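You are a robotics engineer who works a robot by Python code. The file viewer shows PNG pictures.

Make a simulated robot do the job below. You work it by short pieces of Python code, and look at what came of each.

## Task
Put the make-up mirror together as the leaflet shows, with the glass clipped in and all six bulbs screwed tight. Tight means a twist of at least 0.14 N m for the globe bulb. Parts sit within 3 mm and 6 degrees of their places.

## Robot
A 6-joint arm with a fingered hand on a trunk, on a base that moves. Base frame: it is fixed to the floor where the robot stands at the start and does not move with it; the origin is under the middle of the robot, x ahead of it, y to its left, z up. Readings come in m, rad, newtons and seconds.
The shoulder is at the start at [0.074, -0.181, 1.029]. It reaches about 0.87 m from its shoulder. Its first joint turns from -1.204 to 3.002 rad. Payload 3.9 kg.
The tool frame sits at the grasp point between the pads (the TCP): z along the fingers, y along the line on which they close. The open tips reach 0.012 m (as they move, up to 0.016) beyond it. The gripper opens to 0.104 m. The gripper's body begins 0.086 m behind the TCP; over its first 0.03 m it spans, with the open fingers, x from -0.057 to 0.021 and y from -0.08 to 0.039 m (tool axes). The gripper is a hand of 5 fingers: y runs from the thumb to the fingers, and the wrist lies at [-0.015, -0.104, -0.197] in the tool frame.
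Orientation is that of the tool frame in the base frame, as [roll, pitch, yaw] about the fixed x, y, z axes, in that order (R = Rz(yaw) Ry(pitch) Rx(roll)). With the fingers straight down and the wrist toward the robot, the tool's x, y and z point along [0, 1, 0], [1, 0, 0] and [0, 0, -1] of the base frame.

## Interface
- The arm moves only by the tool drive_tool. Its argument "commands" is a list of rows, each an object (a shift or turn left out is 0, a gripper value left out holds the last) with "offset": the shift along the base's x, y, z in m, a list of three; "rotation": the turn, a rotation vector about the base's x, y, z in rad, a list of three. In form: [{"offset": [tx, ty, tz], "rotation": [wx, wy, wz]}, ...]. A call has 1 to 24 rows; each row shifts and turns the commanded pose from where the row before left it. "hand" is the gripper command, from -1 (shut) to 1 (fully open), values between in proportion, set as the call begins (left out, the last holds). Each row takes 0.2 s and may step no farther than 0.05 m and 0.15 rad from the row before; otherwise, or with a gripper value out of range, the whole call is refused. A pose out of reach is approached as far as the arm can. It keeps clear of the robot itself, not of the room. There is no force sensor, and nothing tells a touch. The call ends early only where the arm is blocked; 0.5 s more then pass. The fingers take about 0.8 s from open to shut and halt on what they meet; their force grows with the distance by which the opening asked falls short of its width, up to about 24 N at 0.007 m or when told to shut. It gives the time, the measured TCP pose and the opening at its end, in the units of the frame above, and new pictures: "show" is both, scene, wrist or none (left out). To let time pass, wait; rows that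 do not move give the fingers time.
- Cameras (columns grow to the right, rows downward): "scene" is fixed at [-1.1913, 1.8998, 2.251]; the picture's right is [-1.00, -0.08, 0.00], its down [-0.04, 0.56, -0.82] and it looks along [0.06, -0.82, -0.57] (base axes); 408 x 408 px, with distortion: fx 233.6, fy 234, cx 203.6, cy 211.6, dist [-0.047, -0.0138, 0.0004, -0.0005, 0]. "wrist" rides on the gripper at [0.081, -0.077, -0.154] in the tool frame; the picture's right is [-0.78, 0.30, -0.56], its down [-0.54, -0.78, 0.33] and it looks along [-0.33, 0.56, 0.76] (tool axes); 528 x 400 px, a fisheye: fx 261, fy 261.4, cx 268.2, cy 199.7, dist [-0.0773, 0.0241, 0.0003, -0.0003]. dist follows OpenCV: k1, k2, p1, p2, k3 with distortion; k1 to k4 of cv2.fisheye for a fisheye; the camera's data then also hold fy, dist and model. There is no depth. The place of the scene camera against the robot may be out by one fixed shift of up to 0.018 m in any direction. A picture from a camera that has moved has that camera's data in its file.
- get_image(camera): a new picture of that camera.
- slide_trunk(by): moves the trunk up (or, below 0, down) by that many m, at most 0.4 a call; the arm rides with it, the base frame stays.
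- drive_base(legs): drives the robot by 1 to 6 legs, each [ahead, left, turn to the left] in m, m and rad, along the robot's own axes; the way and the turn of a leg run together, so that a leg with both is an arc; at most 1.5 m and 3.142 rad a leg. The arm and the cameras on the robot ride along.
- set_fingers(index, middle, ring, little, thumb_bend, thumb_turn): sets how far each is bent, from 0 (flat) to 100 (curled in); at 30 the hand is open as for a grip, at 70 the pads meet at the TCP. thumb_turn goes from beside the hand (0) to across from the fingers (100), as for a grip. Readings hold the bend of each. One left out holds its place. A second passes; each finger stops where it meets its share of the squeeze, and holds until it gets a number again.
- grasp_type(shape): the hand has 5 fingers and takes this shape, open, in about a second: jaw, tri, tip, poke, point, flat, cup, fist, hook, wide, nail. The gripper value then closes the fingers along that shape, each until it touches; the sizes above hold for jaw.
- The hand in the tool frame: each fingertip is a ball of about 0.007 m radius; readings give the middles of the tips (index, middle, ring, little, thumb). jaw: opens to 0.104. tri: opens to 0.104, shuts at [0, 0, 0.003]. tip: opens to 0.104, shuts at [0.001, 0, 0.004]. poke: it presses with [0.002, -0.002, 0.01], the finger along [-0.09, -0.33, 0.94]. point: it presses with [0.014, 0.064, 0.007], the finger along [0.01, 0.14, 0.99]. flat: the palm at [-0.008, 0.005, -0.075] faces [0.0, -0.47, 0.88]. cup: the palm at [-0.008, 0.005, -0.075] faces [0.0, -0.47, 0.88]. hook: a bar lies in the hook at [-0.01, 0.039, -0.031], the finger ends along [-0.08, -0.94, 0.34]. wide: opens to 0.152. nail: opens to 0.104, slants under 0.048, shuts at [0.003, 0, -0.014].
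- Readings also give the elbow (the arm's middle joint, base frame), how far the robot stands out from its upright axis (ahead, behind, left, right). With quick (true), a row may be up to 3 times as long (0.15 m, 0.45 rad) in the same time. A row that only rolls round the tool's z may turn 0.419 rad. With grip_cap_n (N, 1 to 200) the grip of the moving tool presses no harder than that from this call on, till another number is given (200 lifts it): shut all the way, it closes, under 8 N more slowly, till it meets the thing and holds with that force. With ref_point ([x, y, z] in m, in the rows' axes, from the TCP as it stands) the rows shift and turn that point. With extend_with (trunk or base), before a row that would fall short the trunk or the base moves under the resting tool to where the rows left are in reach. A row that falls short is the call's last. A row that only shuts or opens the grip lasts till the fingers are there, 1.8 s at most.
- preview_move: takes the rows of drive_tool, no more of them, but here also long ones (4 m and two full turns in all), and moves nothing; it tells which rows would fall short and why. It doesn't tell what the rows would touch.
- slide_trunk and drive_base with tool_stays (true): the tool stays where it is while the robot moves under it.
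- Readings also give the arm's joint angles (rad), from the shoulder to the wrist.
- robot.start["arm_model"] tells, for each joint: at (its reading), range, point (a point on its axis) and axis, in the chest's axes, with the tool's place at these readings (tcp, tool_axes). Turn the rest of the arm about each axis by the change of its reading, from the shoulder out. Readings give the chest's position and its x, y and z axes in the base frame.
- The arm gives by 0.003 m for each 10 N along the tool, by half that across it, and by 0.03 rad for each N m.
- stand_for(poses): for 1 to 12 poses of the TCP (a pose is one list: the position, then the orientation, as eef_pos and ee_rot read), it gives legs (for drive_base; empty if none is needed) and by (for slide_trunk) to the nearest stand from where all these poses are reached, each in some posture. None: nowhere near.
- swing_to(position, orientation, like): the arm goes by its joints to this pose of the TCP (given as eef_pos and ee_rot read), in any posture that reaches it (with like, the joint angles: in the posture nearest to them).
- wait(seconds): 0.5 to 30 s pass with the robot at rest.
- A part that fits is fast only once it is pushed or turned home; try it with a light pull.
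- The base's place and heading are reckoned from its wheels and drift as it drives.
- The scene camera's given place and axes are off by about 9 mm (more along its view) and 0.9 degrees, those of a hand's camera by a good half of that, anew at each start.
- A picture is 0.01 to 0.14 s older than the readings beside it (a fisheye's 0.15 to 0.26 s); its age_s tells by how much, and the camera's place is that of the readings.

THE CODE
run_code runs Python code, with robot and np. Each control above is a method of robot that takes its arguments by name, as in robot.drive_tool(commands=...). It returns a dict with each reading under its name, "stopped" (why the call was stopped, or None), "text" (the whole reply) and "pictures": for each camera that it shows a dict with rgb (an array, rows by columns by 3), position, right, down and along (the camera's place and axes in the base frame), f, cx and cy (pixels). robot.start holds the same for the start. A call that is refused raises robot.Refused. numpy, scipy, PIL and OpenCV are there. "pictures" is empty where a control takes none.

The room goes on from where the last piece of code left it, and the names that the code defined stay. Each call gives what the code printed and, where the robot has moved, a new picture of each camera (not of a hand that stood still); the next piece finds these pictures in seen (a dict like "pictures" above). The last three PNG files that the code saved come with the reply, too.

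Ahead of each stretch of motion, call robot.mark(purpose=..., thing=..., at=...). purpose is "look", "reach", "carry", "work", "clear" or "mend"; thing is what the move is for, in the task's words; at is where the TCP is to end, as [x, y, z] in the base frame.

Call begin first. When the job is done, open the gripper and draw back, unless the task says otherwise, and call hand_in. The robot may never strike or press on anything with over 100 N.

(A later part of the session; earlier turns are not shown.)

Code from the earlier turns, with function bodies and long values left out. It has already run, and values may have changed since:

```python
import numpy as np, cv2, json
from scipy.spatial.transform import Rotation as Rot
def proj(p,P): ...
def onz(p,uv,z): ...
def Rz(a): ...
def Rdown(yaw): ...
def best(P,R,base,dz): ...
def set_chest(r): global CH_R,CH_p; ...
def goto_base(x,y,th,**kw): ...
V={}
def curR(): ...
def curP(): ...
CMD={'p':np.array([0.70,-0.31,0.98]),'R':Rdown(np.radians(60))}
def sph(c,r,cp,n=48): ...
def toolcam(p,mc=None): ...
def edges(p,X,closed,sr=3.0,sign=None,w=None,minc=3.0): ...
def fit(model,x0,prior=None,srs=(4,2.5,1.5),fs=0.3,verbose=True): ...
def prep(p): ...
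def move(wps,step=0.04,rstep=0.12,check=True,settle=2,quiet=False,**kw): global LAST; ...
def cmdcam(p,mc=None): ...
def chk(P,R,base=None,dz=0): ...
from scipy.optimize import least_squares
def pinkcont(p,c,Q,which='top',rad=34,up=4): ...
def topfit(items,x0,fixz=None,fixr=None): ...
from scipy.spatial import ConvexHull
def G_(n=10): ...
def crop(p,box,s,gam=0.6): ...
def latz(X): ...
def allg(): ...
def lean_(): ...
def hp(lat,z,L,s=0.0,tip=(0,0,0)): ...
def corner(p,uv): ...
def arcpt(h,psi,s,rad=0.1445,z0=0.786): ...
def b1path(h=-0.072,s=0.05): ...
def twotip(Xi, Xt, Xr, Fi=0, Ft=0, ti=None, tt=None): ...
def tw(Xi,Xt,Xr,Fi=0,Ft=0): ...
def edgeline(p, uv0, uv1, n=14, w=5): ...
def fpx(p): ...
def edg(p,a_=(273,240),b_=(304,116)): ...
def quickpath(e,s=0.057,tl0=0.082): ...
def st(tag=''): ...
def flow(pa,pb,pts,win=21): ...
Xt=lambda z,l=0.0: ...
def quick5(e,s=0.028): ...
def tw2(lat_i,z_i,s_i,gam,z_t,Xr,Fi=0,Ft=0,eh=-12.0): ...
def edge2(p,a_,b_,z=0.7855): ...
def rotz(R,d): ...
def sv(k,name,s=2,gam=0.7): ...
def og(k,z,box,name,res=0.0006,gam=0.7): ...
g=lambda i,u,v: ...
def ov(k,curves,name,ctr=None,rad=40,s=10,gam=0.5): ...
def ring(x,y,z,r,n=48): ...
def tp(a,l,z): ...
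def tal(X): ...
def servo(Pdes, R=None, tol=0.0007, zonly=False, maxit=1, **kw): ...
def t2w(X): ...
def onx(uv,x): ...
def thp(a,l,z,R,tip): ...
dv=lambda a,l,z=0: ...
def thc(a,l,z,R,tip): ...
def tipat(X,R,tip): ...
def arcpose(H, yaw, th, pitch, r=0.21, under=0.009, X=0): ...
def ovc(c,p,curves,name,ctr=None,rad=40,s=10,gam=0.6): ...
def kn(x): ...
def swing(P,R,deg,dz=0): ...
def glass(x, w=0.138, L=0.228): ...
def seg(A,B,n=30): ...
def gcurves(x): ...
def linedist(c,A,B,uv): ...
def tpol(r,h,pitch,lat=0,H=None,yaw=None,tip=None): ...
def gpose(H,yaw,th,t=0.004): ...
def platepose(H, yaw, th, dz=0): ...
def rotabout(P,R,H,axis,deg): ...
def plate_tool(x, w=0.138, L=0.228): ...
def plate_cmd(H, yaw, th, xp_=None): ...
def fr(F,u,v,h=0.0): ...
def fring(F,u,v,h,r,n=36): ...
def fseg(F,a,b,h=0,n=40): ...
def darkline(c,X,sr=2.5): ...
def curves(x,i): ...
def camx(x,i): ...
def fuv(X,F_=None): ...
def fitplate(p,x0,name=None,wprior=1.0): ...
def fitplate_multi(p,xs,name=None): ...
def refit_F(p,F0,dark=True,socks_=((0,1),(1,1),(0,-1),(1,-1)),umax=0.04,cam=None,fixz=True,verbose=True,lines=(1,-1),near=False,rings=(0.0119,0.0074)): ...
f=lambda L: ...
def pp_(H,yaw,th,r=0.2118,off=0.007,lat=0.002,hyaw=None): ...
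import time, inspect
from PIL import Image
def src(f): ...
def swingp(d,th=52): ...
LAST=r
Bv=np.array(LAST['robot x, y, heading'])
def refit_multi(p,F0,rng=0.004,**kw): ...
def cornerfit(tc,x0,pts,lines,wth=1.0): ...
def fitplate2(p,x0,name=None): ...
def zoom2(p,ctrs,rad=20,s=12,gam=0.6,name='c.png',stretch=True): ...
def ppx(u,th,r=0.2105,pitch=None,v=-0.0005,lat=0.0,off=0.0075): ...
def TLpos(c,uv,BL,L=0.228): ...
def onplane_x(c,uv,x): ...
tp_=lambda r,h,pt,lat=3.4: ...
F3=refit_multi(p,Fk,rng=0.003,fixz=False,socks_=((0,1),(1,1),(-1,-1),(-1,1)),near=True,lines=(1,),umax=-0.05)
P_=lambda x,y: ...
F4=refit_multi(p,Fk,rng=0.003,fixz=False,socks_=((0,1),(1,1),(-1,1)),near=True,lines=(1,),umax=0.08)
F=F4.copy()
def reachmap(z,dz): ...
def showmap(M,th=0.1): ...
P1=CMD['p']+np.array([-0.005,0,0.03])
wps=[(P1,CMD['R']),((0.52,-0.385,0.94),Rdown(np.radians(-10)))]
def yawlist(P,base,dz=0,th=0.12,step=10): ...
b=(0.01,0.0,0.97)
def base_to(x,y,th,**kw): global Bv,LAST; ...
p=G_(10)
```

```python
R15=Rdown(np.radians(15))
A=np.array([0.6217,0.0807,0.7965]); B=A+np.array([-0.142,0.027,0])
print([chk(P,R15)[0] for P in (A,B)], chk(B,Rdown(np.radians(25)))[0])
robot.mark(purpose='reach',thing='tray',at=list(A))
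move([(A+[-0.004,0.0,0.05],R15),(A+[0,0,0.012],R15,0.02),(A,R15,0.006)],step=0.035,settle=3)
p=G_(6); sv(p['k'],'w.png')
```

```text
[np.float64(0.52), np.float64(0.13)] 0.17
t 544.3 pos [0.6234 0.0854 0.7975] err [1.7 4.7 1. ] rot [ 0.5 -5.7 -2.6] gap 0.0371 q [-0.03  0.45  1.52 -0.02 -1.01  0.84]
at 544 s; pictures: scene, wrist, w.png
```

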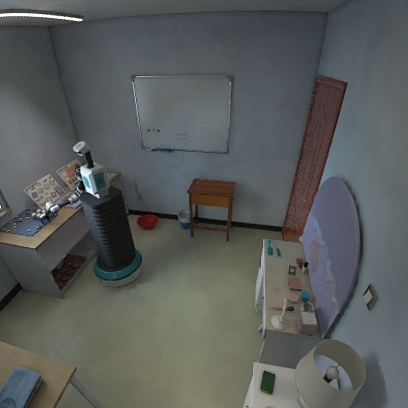

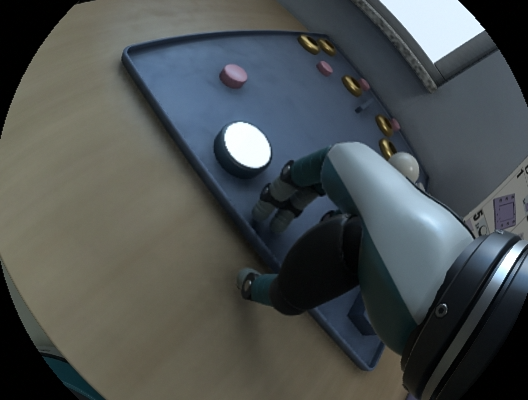

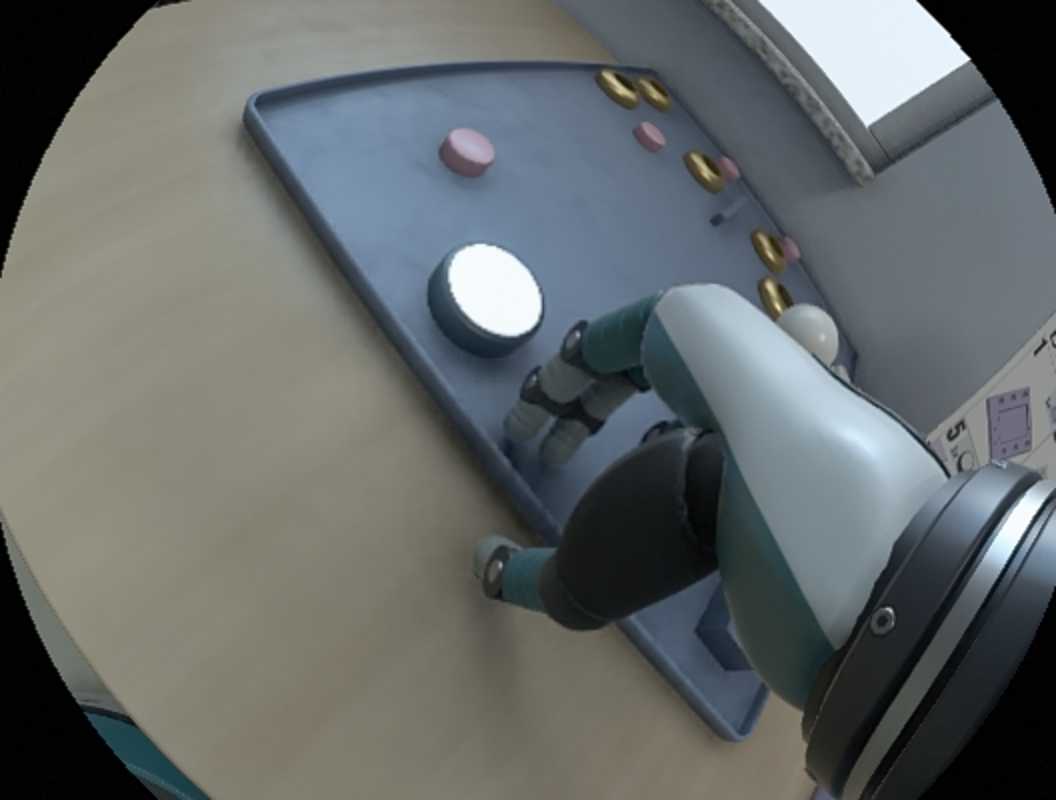

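```python
pT0=p
A1=A+[0,0,-0.001]; B1=B+[0,0,-0.001]
robot.mark(purpose='work',thing='tray',at=list(B1))
move([(A1+(B1-A1)*0.06,R15,0.005),(A1+(B1-A1)*0.45,R15,0.010)],settle=2)
p=G_(6); sv(p['k'],'w.png'); print(LAST['fingertips']); og(p['k'],0.79,(0.5,0.9,-0.15,0.35),'o.png');
```

```text
t 546.3 pos [0.5602 0.098  0.7962] err [2.4 5.2 0.7] rot [ 3.6 -5.9 -2.6] gap 0.0364 q [-0.13  0.33  1.68 -0.16 -1.09  0.88]
[[0.0089, 0.0239, 0.0036], [-0.0094, 0.0256, 0.0038], [-0.025, -0.007, -0.0554], [-0.0359, -0.009, -0.0624], [-0.0005, -0.0264, 0.0033]]
at 546 s; pictures: scene, wrist, w.png, o.png
```

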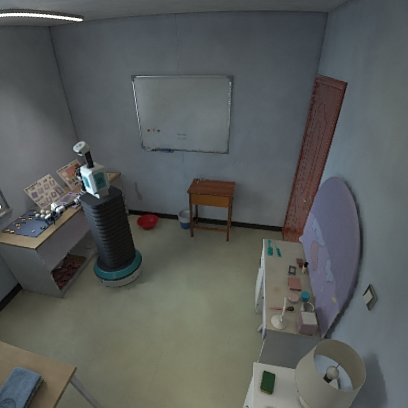

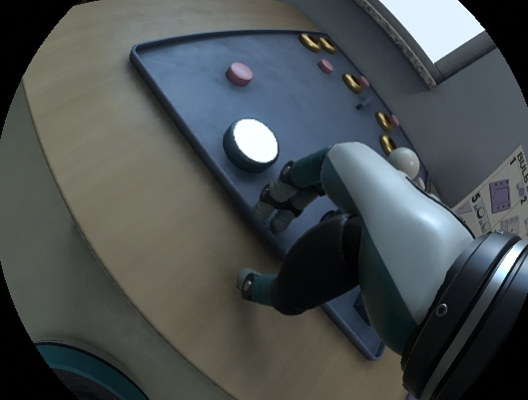

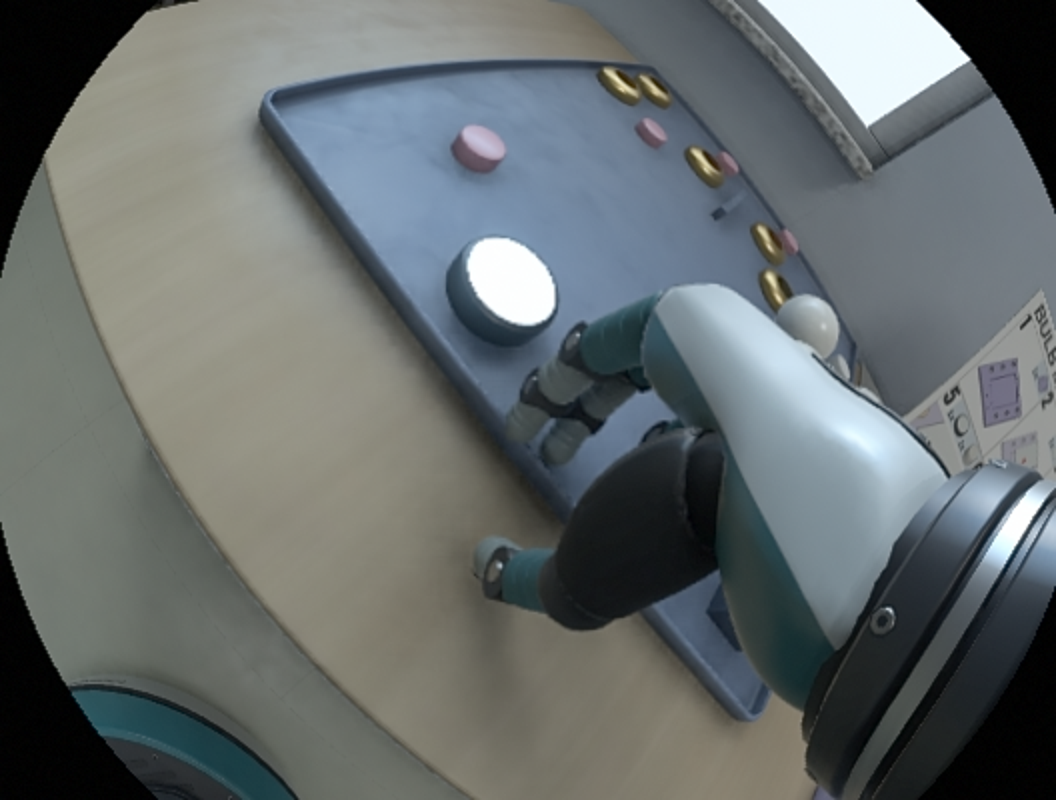

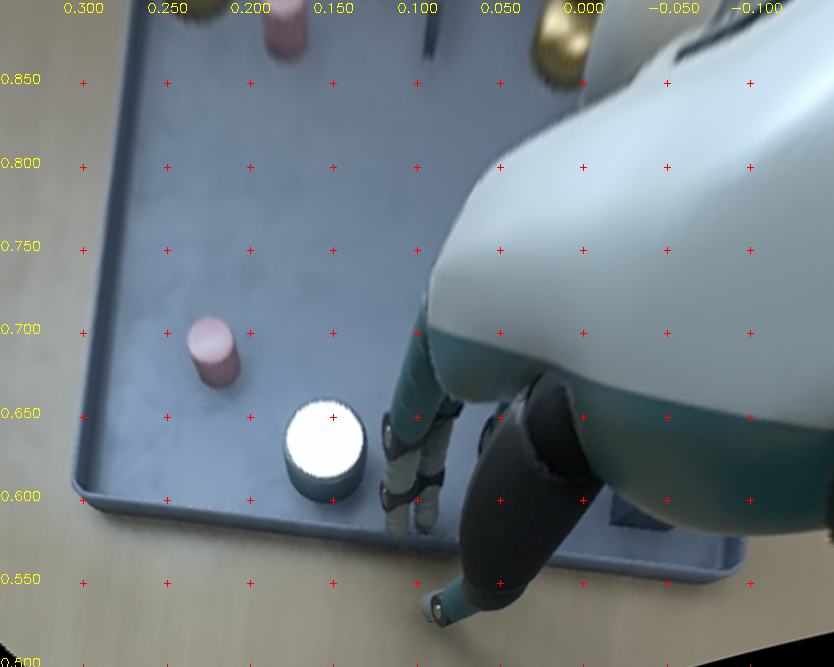

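```python
B1=CMD['p']+np.array([-0.071,0.020,0]); R20=Rdown(np.radians(20))
move([(B1,R20,0.011)],settle=1,quiet=True)
Q=np.array([0.613,0.236,0.845])
robot.mark(purpose='reach',thing='clip',at=[0.613,0.236,0.796])
move([(B1+[0.004,0,0.012],R20,0.013),(B1+[0.015,0.015,0.045],R20),(Q,R20)],step=0.04,settle=3,hand=-0.22)
p=G_(10); sv(p['k'],'w.png'); og(p['k'],0.79,(0.45,1.05,-0.15,0.45),'o.png');
```

```text
t 550.9 pos [0.6145 0.2403 0.8454] err [1.5 4.3 0.4] rot [-2.5 -7.9 -2.8] gap 0.0398 q [ 0.35  0.18  1.32 -0.22 -1.13  0.65]
at 551 s; pictures: scene, wrist, w.png, o.png
```

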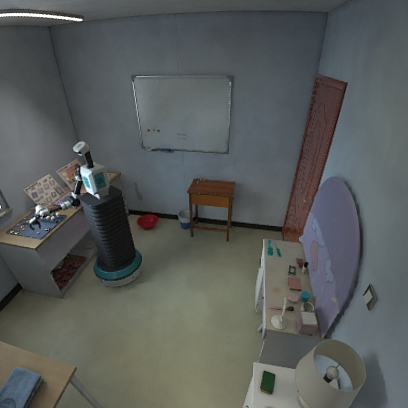

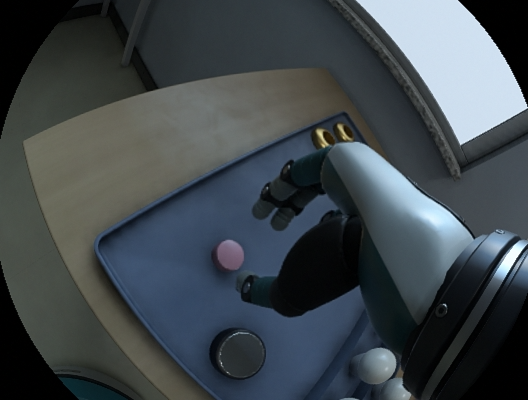

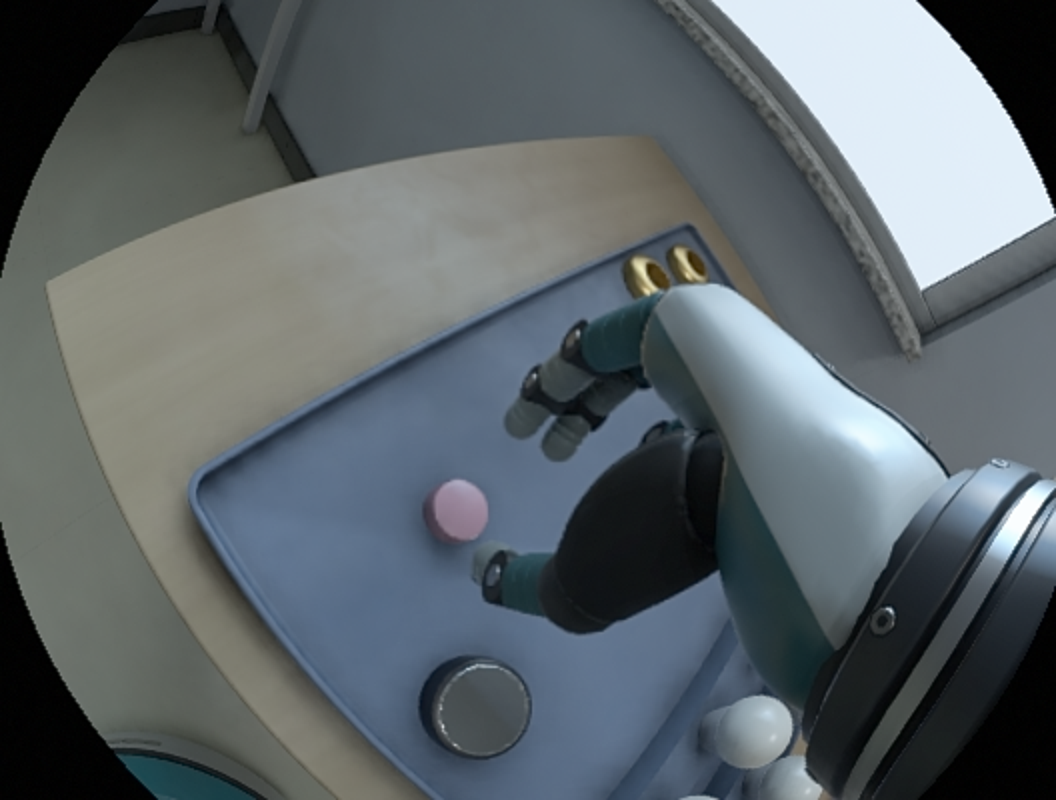

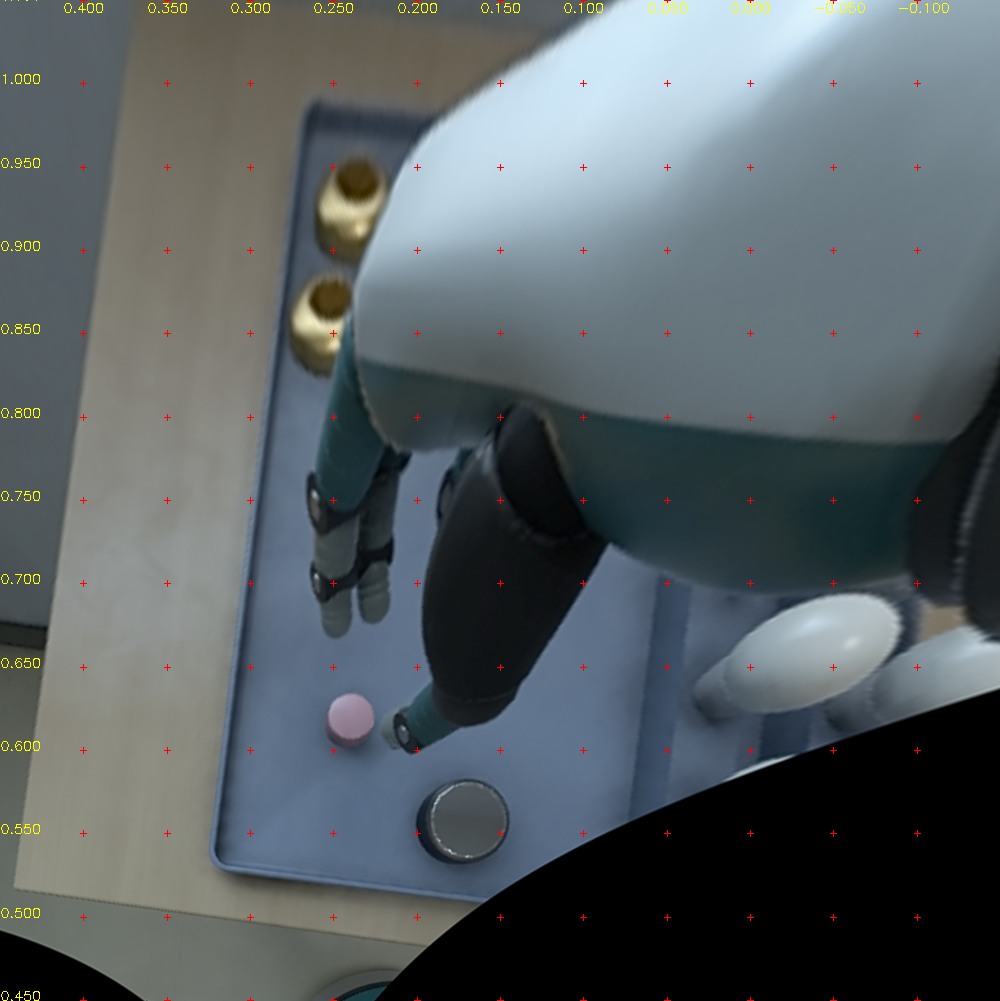

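```python
c=cmdcam(p)
zoom2(p,[(228,255)],rad=25,s=16,gam=0.8)
Q0=onz(c,[[229.5,254.5]],0.7972)[0]; print(Q0)
uv=pinkcont(p,c,Q0,'top'); print(topfit([(c,uv)],np.r_[Q0,0.013],fixz=0.7972))
uv2=pinkcont(p,c,Q0,'all'); print(len(uv2))
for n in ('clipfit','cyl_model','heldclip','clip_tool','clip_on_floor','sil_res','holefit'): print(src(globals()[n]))
```

```text
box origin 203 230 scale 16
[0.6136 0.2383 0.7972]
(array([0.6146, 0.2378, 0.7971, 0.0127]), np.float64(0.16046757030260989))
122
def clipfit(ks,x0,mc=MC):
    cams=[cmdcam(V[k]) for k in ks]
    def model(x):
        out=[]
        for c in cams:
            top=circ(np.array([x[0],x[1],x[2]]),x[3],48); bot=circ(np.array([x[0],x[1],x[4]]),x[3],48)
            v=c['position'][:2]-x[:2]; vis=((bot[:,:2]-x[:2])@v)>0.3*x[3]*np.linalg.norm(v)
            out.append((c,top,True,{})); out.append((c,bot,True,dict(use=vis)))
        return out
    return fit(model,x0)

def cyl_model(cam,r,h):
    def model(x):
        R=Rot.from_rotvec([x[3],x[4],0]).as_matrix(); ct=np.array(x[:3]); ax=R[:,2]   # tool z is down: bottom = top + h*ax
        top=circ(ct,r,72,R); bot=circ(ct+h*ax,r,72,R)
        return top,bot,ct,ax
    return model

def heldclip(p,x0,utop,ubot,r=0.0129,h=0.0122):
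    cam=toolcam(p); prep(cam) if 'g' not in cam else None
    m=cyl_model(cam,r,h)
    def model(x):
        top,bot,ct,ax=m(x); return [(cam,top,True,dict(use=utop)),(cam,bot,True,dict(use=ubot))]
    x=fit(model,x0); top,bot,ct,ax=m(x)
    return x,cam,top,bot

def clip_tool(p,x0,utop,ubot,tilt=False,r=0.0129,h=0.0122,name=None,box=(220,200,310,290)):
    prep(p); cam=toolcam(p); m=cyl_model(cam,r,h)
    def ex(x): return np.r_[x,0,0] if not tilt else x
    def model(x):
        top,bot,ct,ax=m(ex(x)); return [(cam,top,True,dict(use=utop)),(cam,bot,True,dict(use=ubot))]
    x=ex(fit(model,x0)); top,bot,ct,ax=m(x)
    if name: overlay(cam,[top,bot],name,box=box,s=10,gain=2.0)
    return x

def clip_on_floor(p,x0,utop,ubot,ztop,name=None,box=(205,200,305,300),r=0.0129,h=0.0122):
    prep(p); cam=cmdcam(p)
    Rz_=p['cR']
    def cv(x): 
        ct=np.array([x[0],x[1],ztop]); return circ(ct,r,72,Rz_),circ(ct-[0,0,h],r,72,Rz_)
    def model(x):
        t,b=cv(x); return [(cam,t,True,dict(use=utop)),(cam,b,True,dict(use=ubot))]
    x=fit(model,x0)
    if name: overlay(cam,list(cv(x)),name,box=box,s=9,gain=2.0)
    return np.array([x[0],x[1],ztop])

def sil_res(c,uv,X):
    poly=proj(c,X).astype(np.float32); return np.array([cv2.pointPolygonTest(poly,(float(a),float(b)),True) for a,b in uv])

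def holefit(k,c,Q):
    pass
at 551 s; pictures: c.png
```

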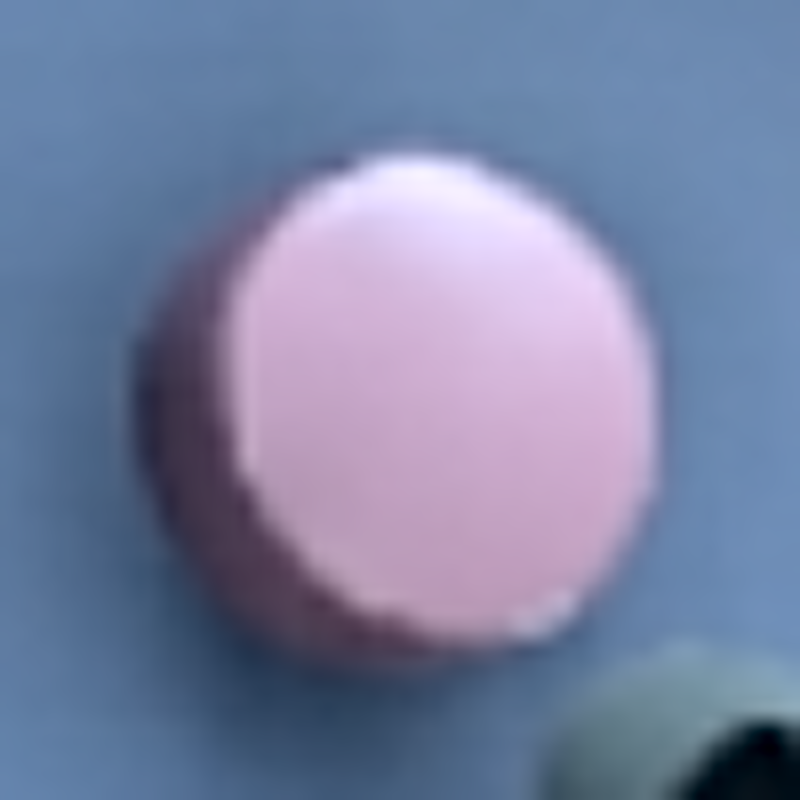

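```python
Qc=np.array([0.6146,0.2378,0.7972]); Rg=CMD['R'].copy()
T=np.r_[(Qc-0.001*Rg[:,0])[:2],0.7965]
move([(T+[0,0,0.014],Rg,0.02),(T,Rg,0.007)],settle=3)
p0_=G_(10); print(LAST['fingertips'])
move([],check=False,settle=5,hand=-1,grip_cap_n=18)
p1_=G_(10); print(LAST['fingertips'])
ims=[np.array(crop(q,(215,190,315,300),5,0.6)) for q in (p0_,p1_)]; Image.fromarray(np.hstack(ims)).save('c.png')
```

```text
t 552.3 pos [0.6182 0.2403 0.7963] err [ 3.3  3.4 -0.2] rot [-2.5 -7.9 -2.8] gap 0.0399 q [ 0.36  0.16  1.14 -0.26 -0.97  0.7 ]
[[0.0089, 0.0274, 0.0031], [-0.0094, 0.0278, 0.0037], [-0.025, -0.007, -0.0554], [-0.0359, -0.009, -0.0624], [0.0005, -0.0277, 0.0028]]
t 554.1 pos [0.6175 0.2402 0.7974] err [2.6 3.3 0.9] rot [-2.1 -8.8 -1.8] gap 0.0171 q [ 0.36  0.16  1.14 -0.26 -0.97  0.7 ]
[[0.0101, 0.0147, 0.0029], [-0.0105, 0.0148, 0.003], [-0.0246, -0.0075, -0.0611], [-0.0348, -0.0087, -0.0672], [-0.0001, -0.019, 0.0033]]
at 554 s; pictures: scene, wrist, c.png
```

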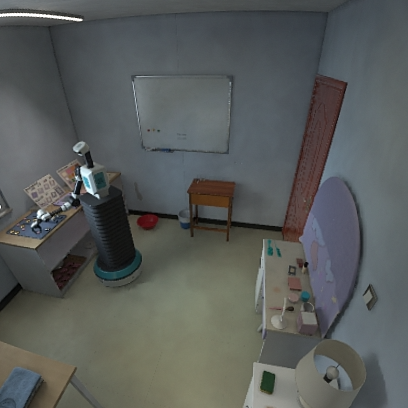

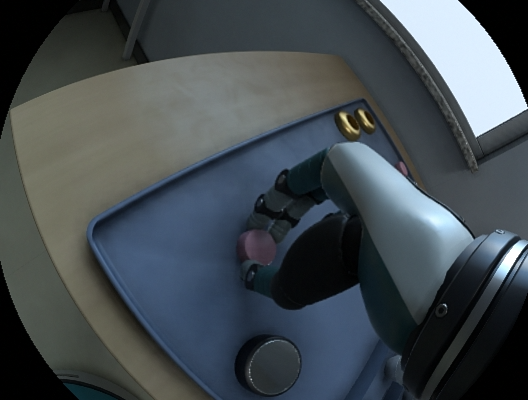

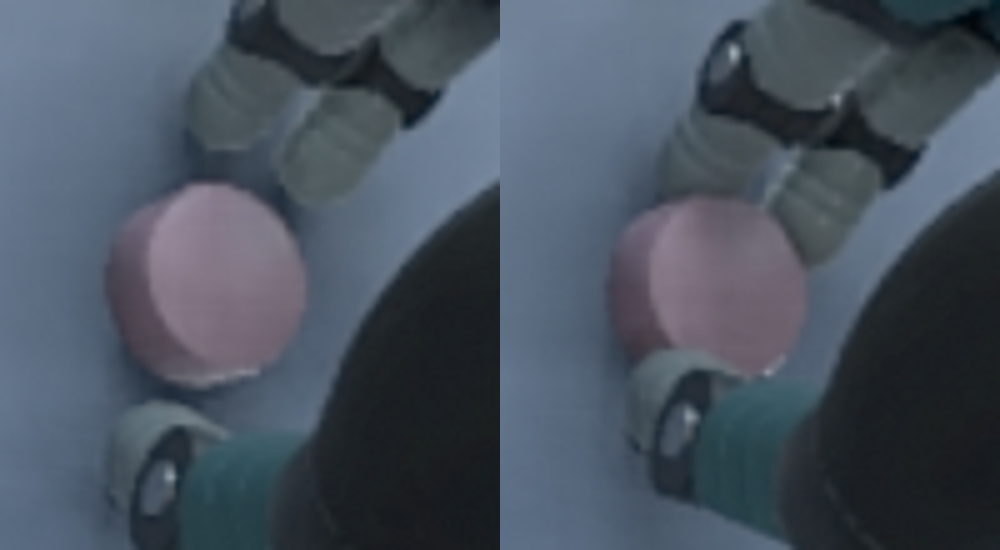

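```python
HANDPOLY=np.array([(236,298),(231,268),(236,240),(247,202),(256,178),(280,155),(325,139),(356,137),(411,170),(478,228),(528,226),(528,400),(398,400),(396,360),(361,298),(336,305),(296,321),(268,314)])
def mkmask(polys=(),hand=True):
    m=np.zeros((400,528),np.uint8)
    for q in ([HANDPOLY] if hand else [])+list(polys): cv2.fillPoly(m,[np.round(np.array(q)).astype(np.int32)],1)
    return m>0
MN=['su','sv','hs','ro','ri','un','uf','vh','pun','puf','pv','ph','pr','shu','shv','shh','shr','pgu','pgv','pgh','pgr','u0','ru','rv']
M0=dict(su=0.0975,sv=0.1132,hs=0.0185,ro=0.0119,ri=0.0074,un=-0.185,uf=0.145,vh=0.145,pun=-0.121,puf=0.121,pv=0.042,ph=0.0062,pr=0.0026,shu=-0.157,shv=0.0,shh=0.0076,shr=0.005,pgu=-0.1595,pgv=-0.0635,pgh=0.011,pgr=0.0018,u0=0.0,ru=0.115,rv=0.0707)
def fcirc(u,v,h,r,n): 
    t=np.linspace(0,2*np.pi,n,endpoint=False); return np.stack([u+r*np.cos(t),v+r*np.sin(t),np.full(n,h)],1)
def fmodel(M,skip=()):
    # curves in frame coordinates: (name,X,closed,kind)
    o=[]
    for iu in (-1,0,1):
        for iv in (1,-1):
            nm='s%d%s'%(iu+1,'L' if iv>0 else 'R')
            if nm in skip: continue
            u,v=M['u0']+iu*M['su'],iv*M['sv']
            o+=[(nm,fcirc(u,v,M['hs'],M['ro'],36),True,'t')]
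            if nm+'i' not in skip: o+=[(nm,fcirc(u,v,M['hs']-0.001,M['ri'],20),True,'t')]
            if nm+'b' not in skip: o+=[(nm,fcirc(u,v,0,M['ro'],30),True,'b')]
    for nm,u,v,h,r in [('pNL',M['pun'],M['pv'],M['ph'],M['pr']),('pNR',M['pun'],-M['pv'],M['ph'],M['pr']),('pFL',M['puf'],M['pv'],M['ph'],M['pr']),('pFR',M['puf'],-M['pv'],M['ph'],M['pr']),('shaft',M['shu'],M['shv'],M['shh'],M['shr']),('peg',M['pgu'],M['pgv'],M['pgh'],M['pgr'])]:
        if nm in skip: continue
        n=20 if nm=='shaft' else 12
        o+=[(nm,fcirc(u,v,h,r,n),True,'t'),(nm,fcirc(u,v,0,r,n),True,'b')]
    S=lambda a,b,n: seg(np.array([*a,0.]),np.array([*b,0.]),n+2)[1:-1]
    un,uf,vh=M['un'],M['uf'],M['vh']
    o+=[('eL',S((un,vh),(uf,vh),50),False,'t'),('eR',S((un,-vh),(uf,-vh),50),False,'t'),('eN',S((un,vh),(un,-vh),50),False,'t'),('eF',S((uf,vh),(uf,-vh),40),False,'t')]
    return [a for a in o if a[0] not in skip]
def camF(c,F):
    # camera in frame coordinates
    Q=Rz(-F[3]); q=dict(c); q.update(position=Q@(c['position']-F[:3]),right=Q@c['right'],down=Q@c['down'],along=Q@c['along']); return q
def campert(c,d):
    Q=Rot.from_rotvec(d[3:6]).as_matrix(); q=dict(c); q.update(position=c['position']+d[:3],right=Q@c['right'],down=Q@c['down'],along=Q@c['along']); return q
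def fedges(c,cur,sr):
    E=[]
    for nm,X,cl,kind in cur:
        i,e,n,st=edges(c,X,cl,sr,minc=2.5)
        if kind=='b':
            ctr=X.mean(0); v=c['position'][:2]-ctr[:2]; vis=((X[:,:2]-ctr[:2])@v)>0.25*np.linalg.norm(X[0]-ctr)*np.linalg.norm(v); m=vis[i]; i,e,n=i[m],e[m],n[m]
        E.append((i,e,n))
    return E
def fres(c,cur,E):
    idx=[k for k,e in enumerate(E) if len(e[0])]
    X=np.concatenate([cur[k][1][E[k][0]] for k in idx]); e=np.concatenate([E[k][1] for k in idx]); n=np.concatenate([E[k][2] for k in idx])
    return np.sum((proj(c,X)-e)*n,1)
rob=lambda r: np.sign(r)*np.sqrt(np.log1p(r*r))
def pnp(c0,M,skip=(),srs=(3,2,1.3),sp=0.004,sr_=0.01,d0=None):
    cur=fmodel(M,skip); d=np.zeros(6) if d0 is None else d0.copy()
    for sr in srs:
        E=fedges(campert(c0,d),cur,sr)
        s=least_squares(lambda d: np.r_[rob(fres(campert(c0,d),cur,E)/0.25),d[:3]/sp,d[3:]/sr_],d,x_scale=0.001,max_nfev=25); d=s.x
    r=fres(campert(c0,d),cur,E); pnp.s=s
    return d,float(np.median(np.abs(r))),int(np.sum(np.abs(r)<0.4)),len(r)
def fdraw(c,p,M,name,skip=(),ctr=(200,230),rad=190,s=3,extra=()):
    ovc(c,p,[a[1] for a in fmodel(M,skip)]+list(extra),name,ctr=ctr,rad=rad,s=s,gam=0.6)
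views={}
GP={249:[(135,252),(176,185),(290,235),(290,300),(222,299)],250:[(135,252),(178,185),(290,235),(290,300),(222,299)],252:[(134,249),(185,186),(290,235),(290,300),(220,297)],253:[(144,238),(183,188),(290,235),(290,300),(230,288)],254:[(168,216),(196,158),(350,290),(345,312)]}
F0s={249:[0.6152,-0.3862,0.8009,np.radians(-9.99)],250:[0.6145,-0.3865,0.8033,np.radians(-9.96)],252:[0.6137,-0.3855,0.8027,np.radians(-10.1)],253:[0.6141,-0.385,0.8033,np.radians(-10.13)],254:F3,255:F4,256:F}
for k in F0s:
    c=camF(cmdcam(V[k]),np.array(F0s[k])); c['mask']=mkmask([GP[k]] if k in GP else [])
    d,med,ni,n=pnp(c,M0); views[k]=[c,d]; print(k,np.round(d*1000,1),round(med,2),ni,n)
fdraw(campert(*views[256]),V[256],M0,'o.png')
```

```text
249 [ 1.2  0.4  0.2 -0.6  4.  -0.4] 0.16 347 383
250 [-0.2 -0.6 -0.4  2.  -0.   0.8] 0.19 324 379
252 [-0.2 -0.3 -0.7  0.4 -0.4  1.7] 0.21 278 385
253 [-0.2 -0.2 -0.5 -0.5 -0.2  1.7] 0.3 258 418
254 [-1.  -1.5  0.3  3.9  2.9  1.1] 0.28 281 433
255 [-1.8 -0.9  0.6  2.   2.1  2.2] 0.24 264 389
256 [ 0.7 -1.6  0.8  1.7  6.3  1.5] 0.18 367 443
at 554 s; pictures: o.png
```

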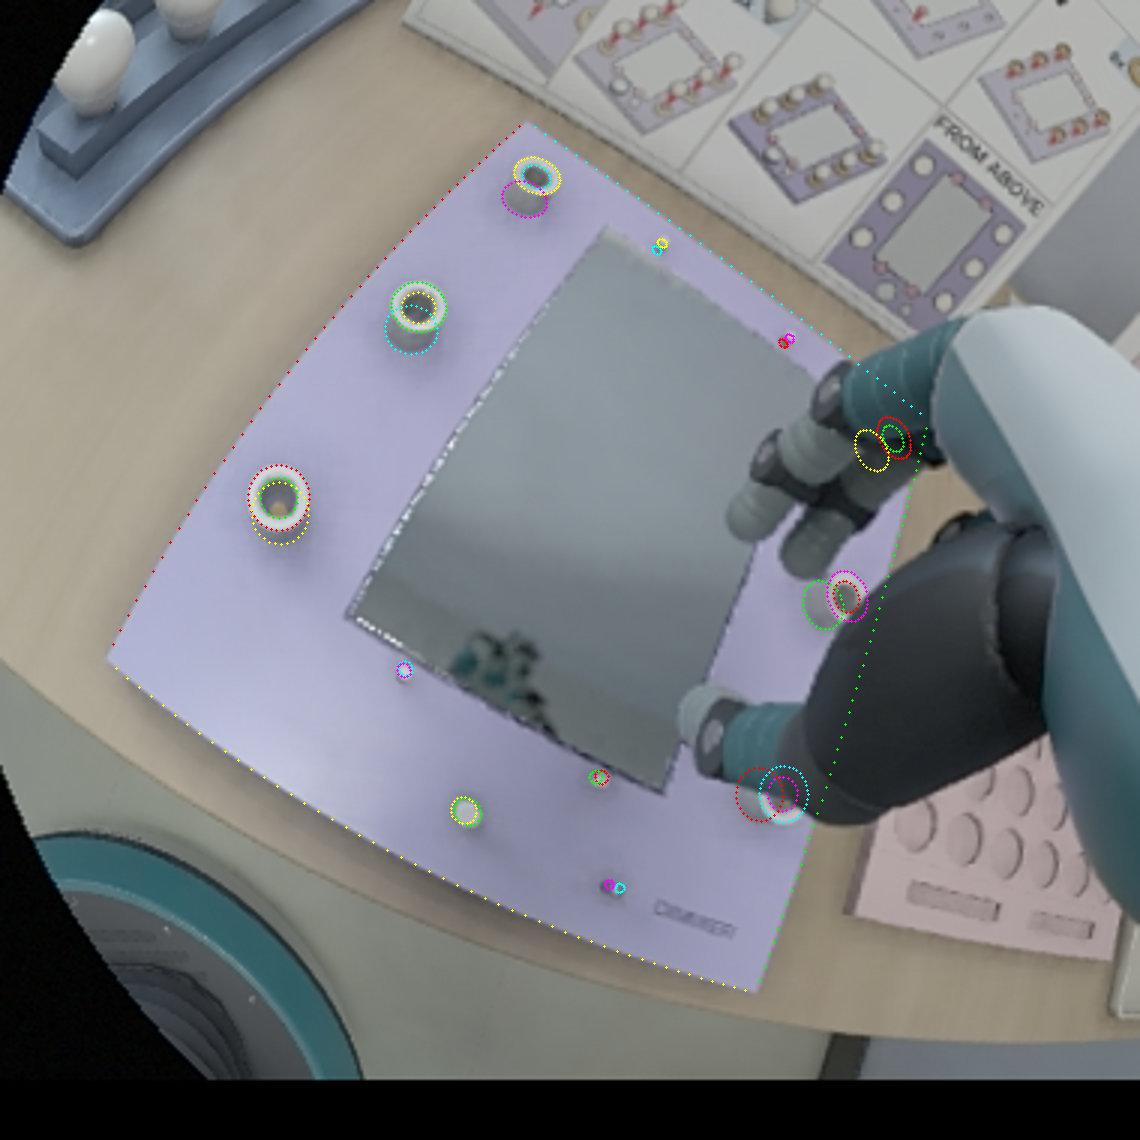

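```python
def frame_ba(views,M,free,srs=(2,1.3),skips={}):
    ks=list(views); M=dict(M); x=np.r_[[M[n] for n in free],np.concatenate([views[k][1] for k in ks])]; nf=len(free); x0=x.copy()
    for sr in srs:
        def un(x):
            m=dict(M); m.update(zip(free,x[:nf])); return m,x[nf:].reshape(-1,6)
        m,D=un(x); E=[fedges(campert(views[k][0],d),fmodel(m,skips.get(k,())),sr) for k,d in zip(ks,D)]
        def f(x):
            m,D=un(x); cu={}; r=[]
            for k,d,e in zip(ks,D,E):
                sk=skips.get(k,())
                if sk not in cu: cu[sk]=fmodel(m,sk)
                r.append(rob(fres(campert(views[k][0],d),cu[sk],e)/0.25))
            return np.concatenate(r+[(x[:nf]-x0[:nf])/0.002,(D[:,:3]/0.004).ravel(),(D[:,3:]/0.01).ravel()])
        s=least_squares(f,x,x_scale=0.001,max_nfev=12); x=s.x
    m,D=un(x); sd=np.sqrt(np.diag(np.linalg.inv(s.jac.T@s.jac)))[:nf]
    print({n:(round(m[n]*1000,2),round(a*1000,2)) for n,a in zip(free,sd)})
    for k,d,e in zip(ks,D,E):
        views[k][1]=d; r=fres(campert(views[k][0],d),fmodel(m,skips.get(k,())),e); print(k,np.round(d*1000,1),round(float(np.median(np.abs(r))),3))
    return m
t0=time.time()
free=[n for n in MN if n not in ('su','u0','ru','rv')]
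M1=frame_ba(views,M0,free); print(time.time()-t0)
fdraw(campert(*views[254]),V[254],M1,'o.png',ctr=(220,250),rad=150,s=4)
```

```text
{'sv': (np.float64(113.45), np.float64(0.05)), 'hs': (np.float64(17.76), np.float64(0.03)), 'ro': (np.float64(11.81), np.float64(0.01)), 'ri': (np.float64(7.02), np.float64(0.02)), 'un': (np.float64(-184.29), np.float64(0.06)), 'uf': (np.float64(144.13), np.float64(0.11)), 'vh': (np.float64(144.3), np.float64(0.06)), 'pun': (np.float64(-122.42), np.float64(0.06)), 'puf': (np.float64(122.03), np.float64(0.2)), 'pv': (np.float64(42.01), np.float64(0.04)), 'ph': (np.float64(7.0), np.float64(0.06)), 'pr': (np.float64(2.6), np.float64(0.03)), 'shu': (np.float64(-157.46), np.float64(0.08)), 'shv': (np.float64(0.29), np.float64(0.09)), 'shh': (np.float64(7.21), np.float64(0.09)), 'shr': (np.float64(4.76), np.float64(0.04)), 'pgu': (np.float64(-160.1), np.float64(0.15)), 'pgv': (np.float64(-60.92), np.float64(0.15)), 'pgh': (np.float64(11.71), np.float64(0.1)), 'pgr': (np.float64(1.87), np.float64(0.09))}
249 [ 1.3  1.5 -0.6 -3.5  4.1 -1. ] 0.085
250 [-0.5  0.7 -1.4 -1.5 -1.7 -0.9] 0.09
252 [-0.2  0.6 -2.1 -1.9 -3.2 -0.8] 0.11
253 [-0.2  0.7 -1.9 -2.5 -2.9 -1.2] 0.142
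254 [ 0.1 -0.3 -1.2 -1.3  0.6 -0.7] 0.166
255 [-0.3  0.4 -0.7 -2.1  0.3 -0.7] 0.164
256 [ 0.1  0.6 -1.2 -5.2  2.3  1.1] 0.088
14.837655544281006
at 554 s; pictures: o.png
```

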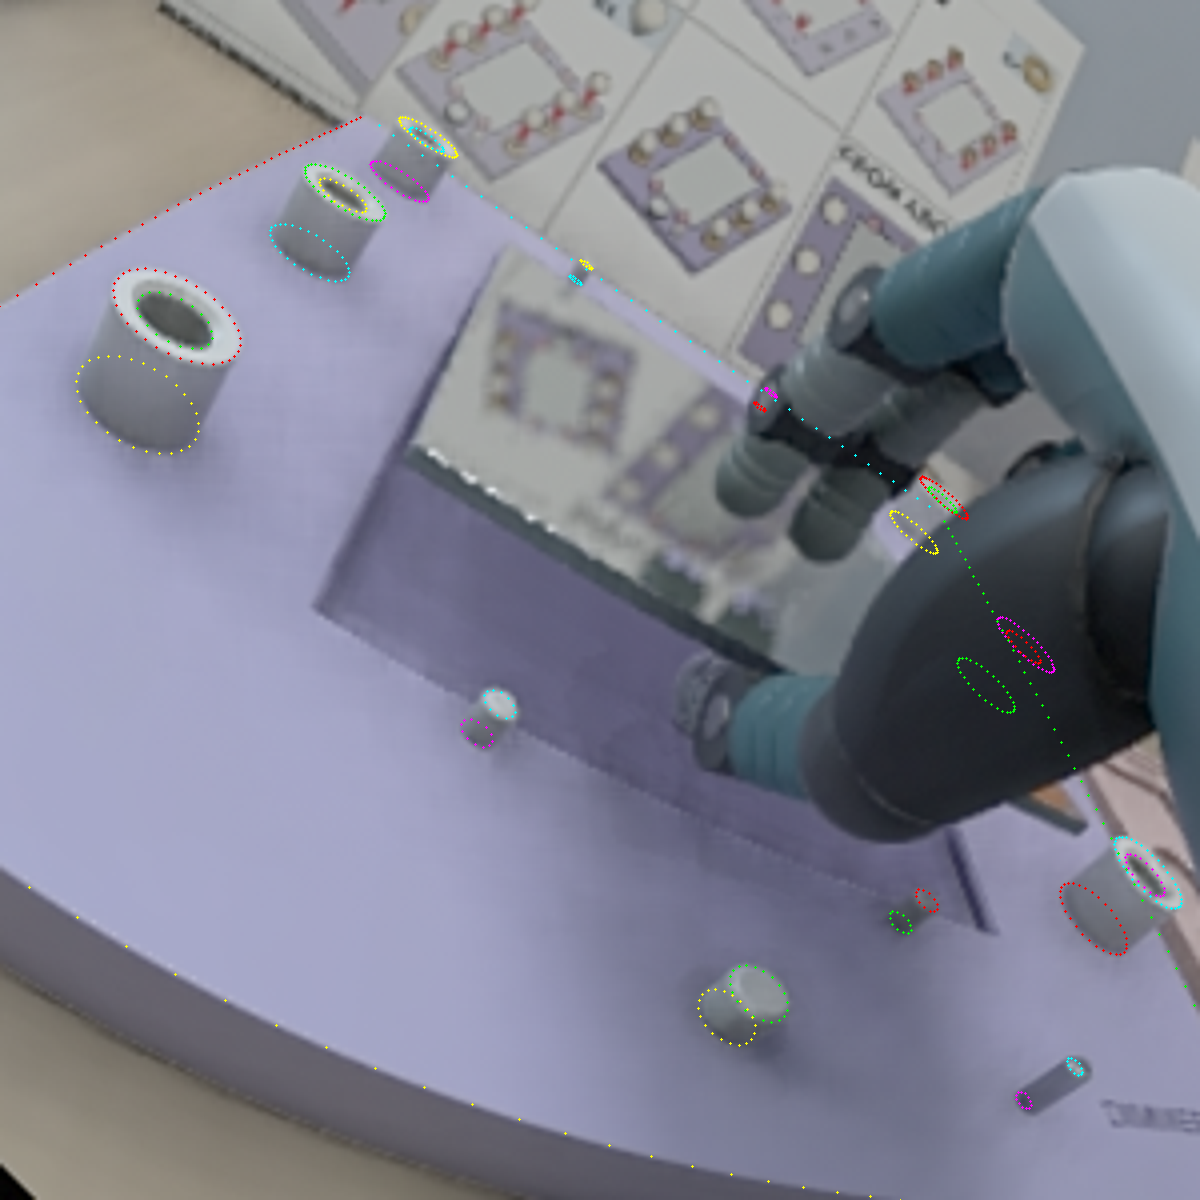

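```python
M=dict(M1); M.update(pun=-0.1223,puf=0.1223,shv=0.0)
def cylcurves(x,r,h,n=60,rt=None):
    # x: bottom centre (tool axes), tilt about x,y ; tool z is down
    R=Rot.from_rotvec([x[3],x[4],0]).as_matrix(); t=np.linspace(0,2*np.pi,n,endpoint=False); C=np.stack([np.cos(t),np.sin(t),0*t],1)@R.T
    return np.array(x[:3])-h*R[:,2]+C*(r if rt is None else rt), np.array(x[:3])+C*r
def thumbmask(p,rad=0.0085):
    tc=toolcam(p); T=np.array(p['tips'][4]); pts=[]
    for d,r_ in (((0,0,0),rad),((0,-0.009,-0.02),0.0105),((0,-0.014,-0.05),0.016)): pts.append(proj(tc,sph(T+np.array(d),r_,tc['position'],24)))
    pts=np.vstack(pts); return pts[ConvexHull(pts).vertices]
def heldcyl(p,x0,r,h,tilt=True,name=None,zprior=None,rt=None,srs=(3,2,1.3),mask=True,rad=32,s=14):
    tc=prep(toolcam(p)); tc['mask']=mkmask([thumbmask(p)] if mask else [],hand=False)
    def model(x):
        t,b=cylcurves(x,r,h,rt=rt); v=tc['position'][:2]-x[:2]; vis=((b[:,:2]-x[:2])@v)>0.2*r*np.linalg.norm(v)
        return [(tc,t,True,{}),(tc,b,True,dict(use=vis,minc=2))]
    def prior(x): return np.r_[x[3:5]/(0.05 if tilt else 1e-4),[] if zprior is None else [(x[2]-zprior[0])/zprior[1]]]
    x=fit(model,x0,prior,srs=srs,verbose=False)
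    if name: ovc(tc,p,list(cylcurves(x,r,h,rt=rt)),name,rad=rad,s=s,gam=0.6)
    return x
xa=heldcyl(p0_,[0.001,0,0.0115,0,0],0.0129,0.0122,tilt=False,name='a.png',mask=False); print(np.round(xa*1000,2))
print(np.round(heldcyl(p0_,xa,0.0129,0.0122,tilt=True,mask=False)*1000,2))
xb=heldcyl(p1_,xa,0.0129,0.0122,tilt=False,name='b.png'); print(np.round(xb*1000,2))
print(np.round(heldcyl(p1_,xb,0.0129,0.0122,tilt=True)*1000,2))
print(np.round(heldcyl(p1_,xb,0.0129,0.0122,tilt=False,zprior=(0.0115,0.0001))*1000,2))
```

```text
[ 1.92 -0.45  9.47  0.    0.  ]
[ 3.03 -1.74  7.61 34.53 27.39]
[ 1.13 -1.55  9.88  0.    0.  ]
[ 2.42 -2.78  7.79 15.29 42.67]
[ 0.35 -0.7  11.48  0.    0.  ]
at 554 s; pictures: a.png, b.png
```

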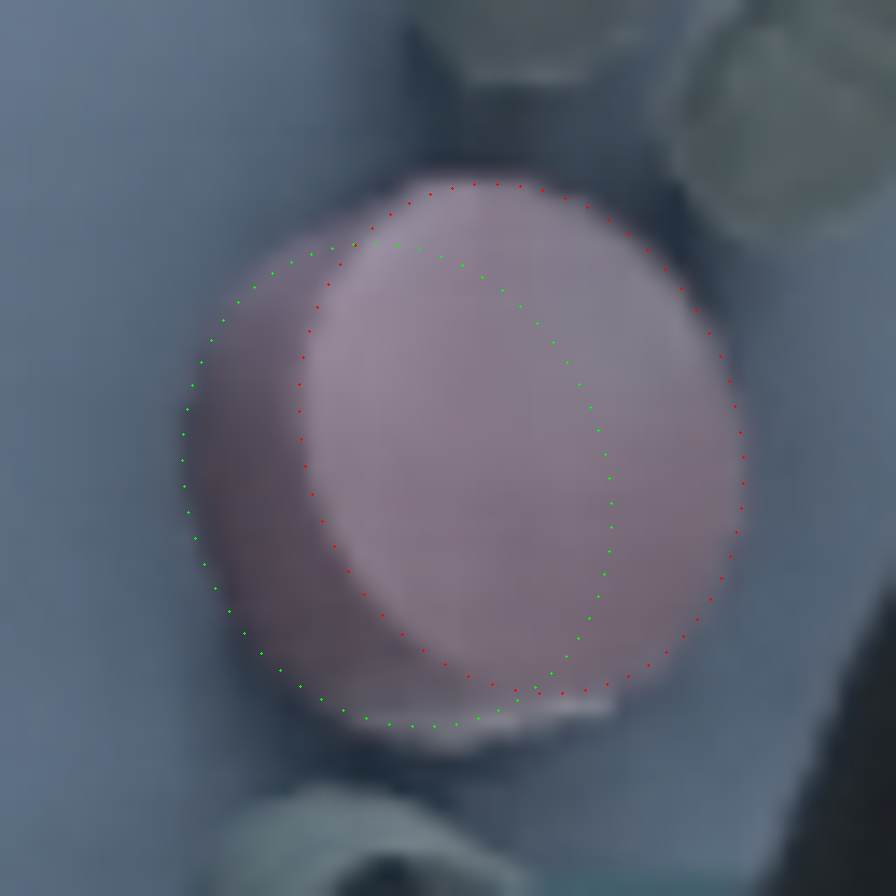

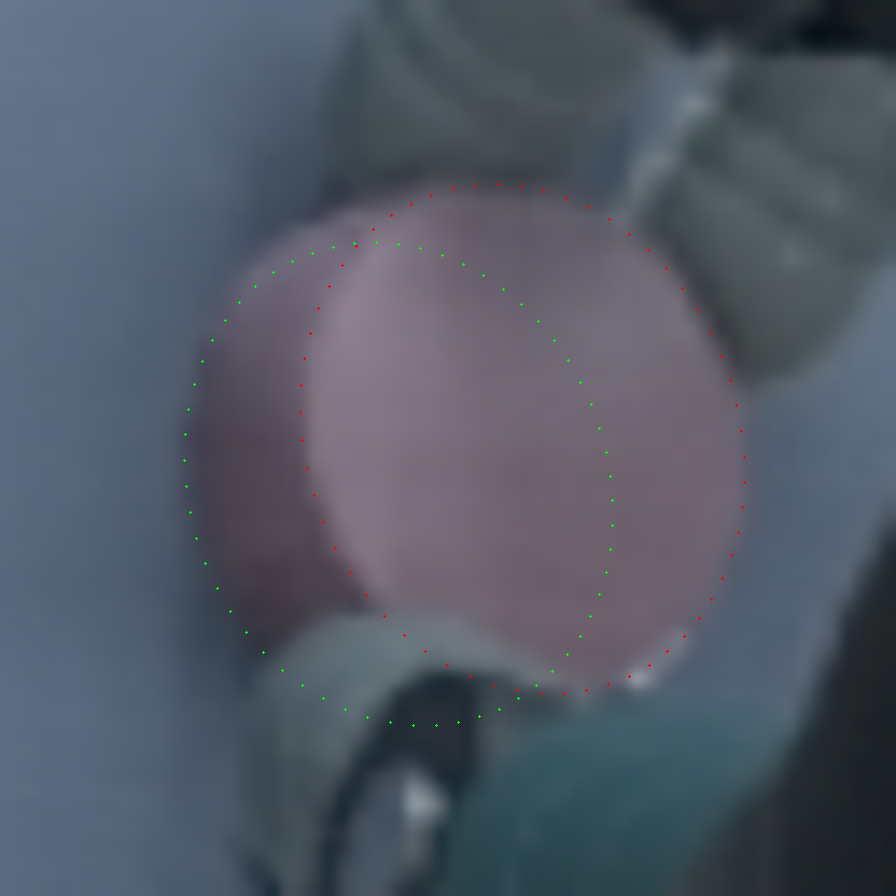

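```python
def ride_from(Pt,Rt,bt,b0=None):
    # pose now that the base move b0->bt turns into (Pt,Rt)
    b0=Bv if b0 is None else b0; Q=Rz(b0[2]-bt[2]); return Q@(np.array(Pt)-np.array([bt[0],bt[1],0]))+np.array([b0[0],b0[1],0]),Q@Rt
TG={'pNL':(M['pun'],M['pv']),'pNR':(M['pun'],-M['pv']),'pFL':(M['puf'],M['pv']),'pFR':(M['puf'],-M['pv'])}
F=np.array([0.6138-0.005,-0.3863-0.008,0.8053,np.radians(-10.05)])
Tg=fr(F,*TG['pNL']); bt=np.array([Bv[0],Bv[1],0.05]); Rt=Rdown(np.radians(-28))
print(Tg,chk(Tg+[0,0,0.012],Rt,bt),chk(Tg+[0,0,0.1],Rt,bt))
Pl,Rl=ride_from(np.r_[Tg[:2],0.905],Rt,bt); print(Pl,chk(Pl,Rl))
robot.mark(purpose='carry',thing='clip',at=list(Tg+[0,0,0.012]))
P0=CMD['p'].copy()
move([(P0+[0,0,0.012],CMD['R'],0.008),(P0+[0,0,0.04],CMD['R'],0.03),(Pl,Rl)],step=0.04,settle=1)
base_to(*bt)
p=G_(10); sv(p['k'],'w.png'); print(LAST['fingertips'])
```

```text
[ 0.4957 -0.3316  0.8053] (np.float64(0.29), array([ 0.11,  0.19,  0.  ,  1.54, -0.16, -1.1 ,  0.6 ])) (np.float64(0.35), array([ 0.15,  0.24,  0.  ,  1.78, -0.1 , -1.38,  0.56]))
[0.5627 0.191  0.905 ] (np.float64(0.35), array([ 0.15,  0.24,  0.  ,  1.78, -0.1 , -1.38,  0.56]))
t 556.0 pos [0.5638 0.1943 0.9036] err [ 1.1  3.3 -1.4] rot [ 2.9 -1.5 -5.1] gap 0.0 q [ 0.16  0.23  1.78 -0.11 -1.38  0.56]
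t 559.6 stopped None pos [ 0.4936 -0.3384  0.9043] rot [3.138 0.    1.06 ] gap 0.0 q [ 0.16  0.23  0.    1.78 -0.11 -1.38  0.56] bend [69.0, 73.0, 100.0, 100.0, 71.0, 100.0]
base [0.008, -0.0049, 0.03] [0.52, 0.312, 0.284, 0.416]
ridden cmd - reading [ 0.4 -5.   0.7] [1.8 3.1 2.1] None
[[0.0088, 0.005, 0.0046], [-0.0103, -0.0023, 0.0007], [-0.025, -0.0055, -0.0651], [-0.0374, -0.0064, -0.0695], [0.0016, 0.002, 0.0008]]
at 560 s; pictures: scene, wrist, w.png
```

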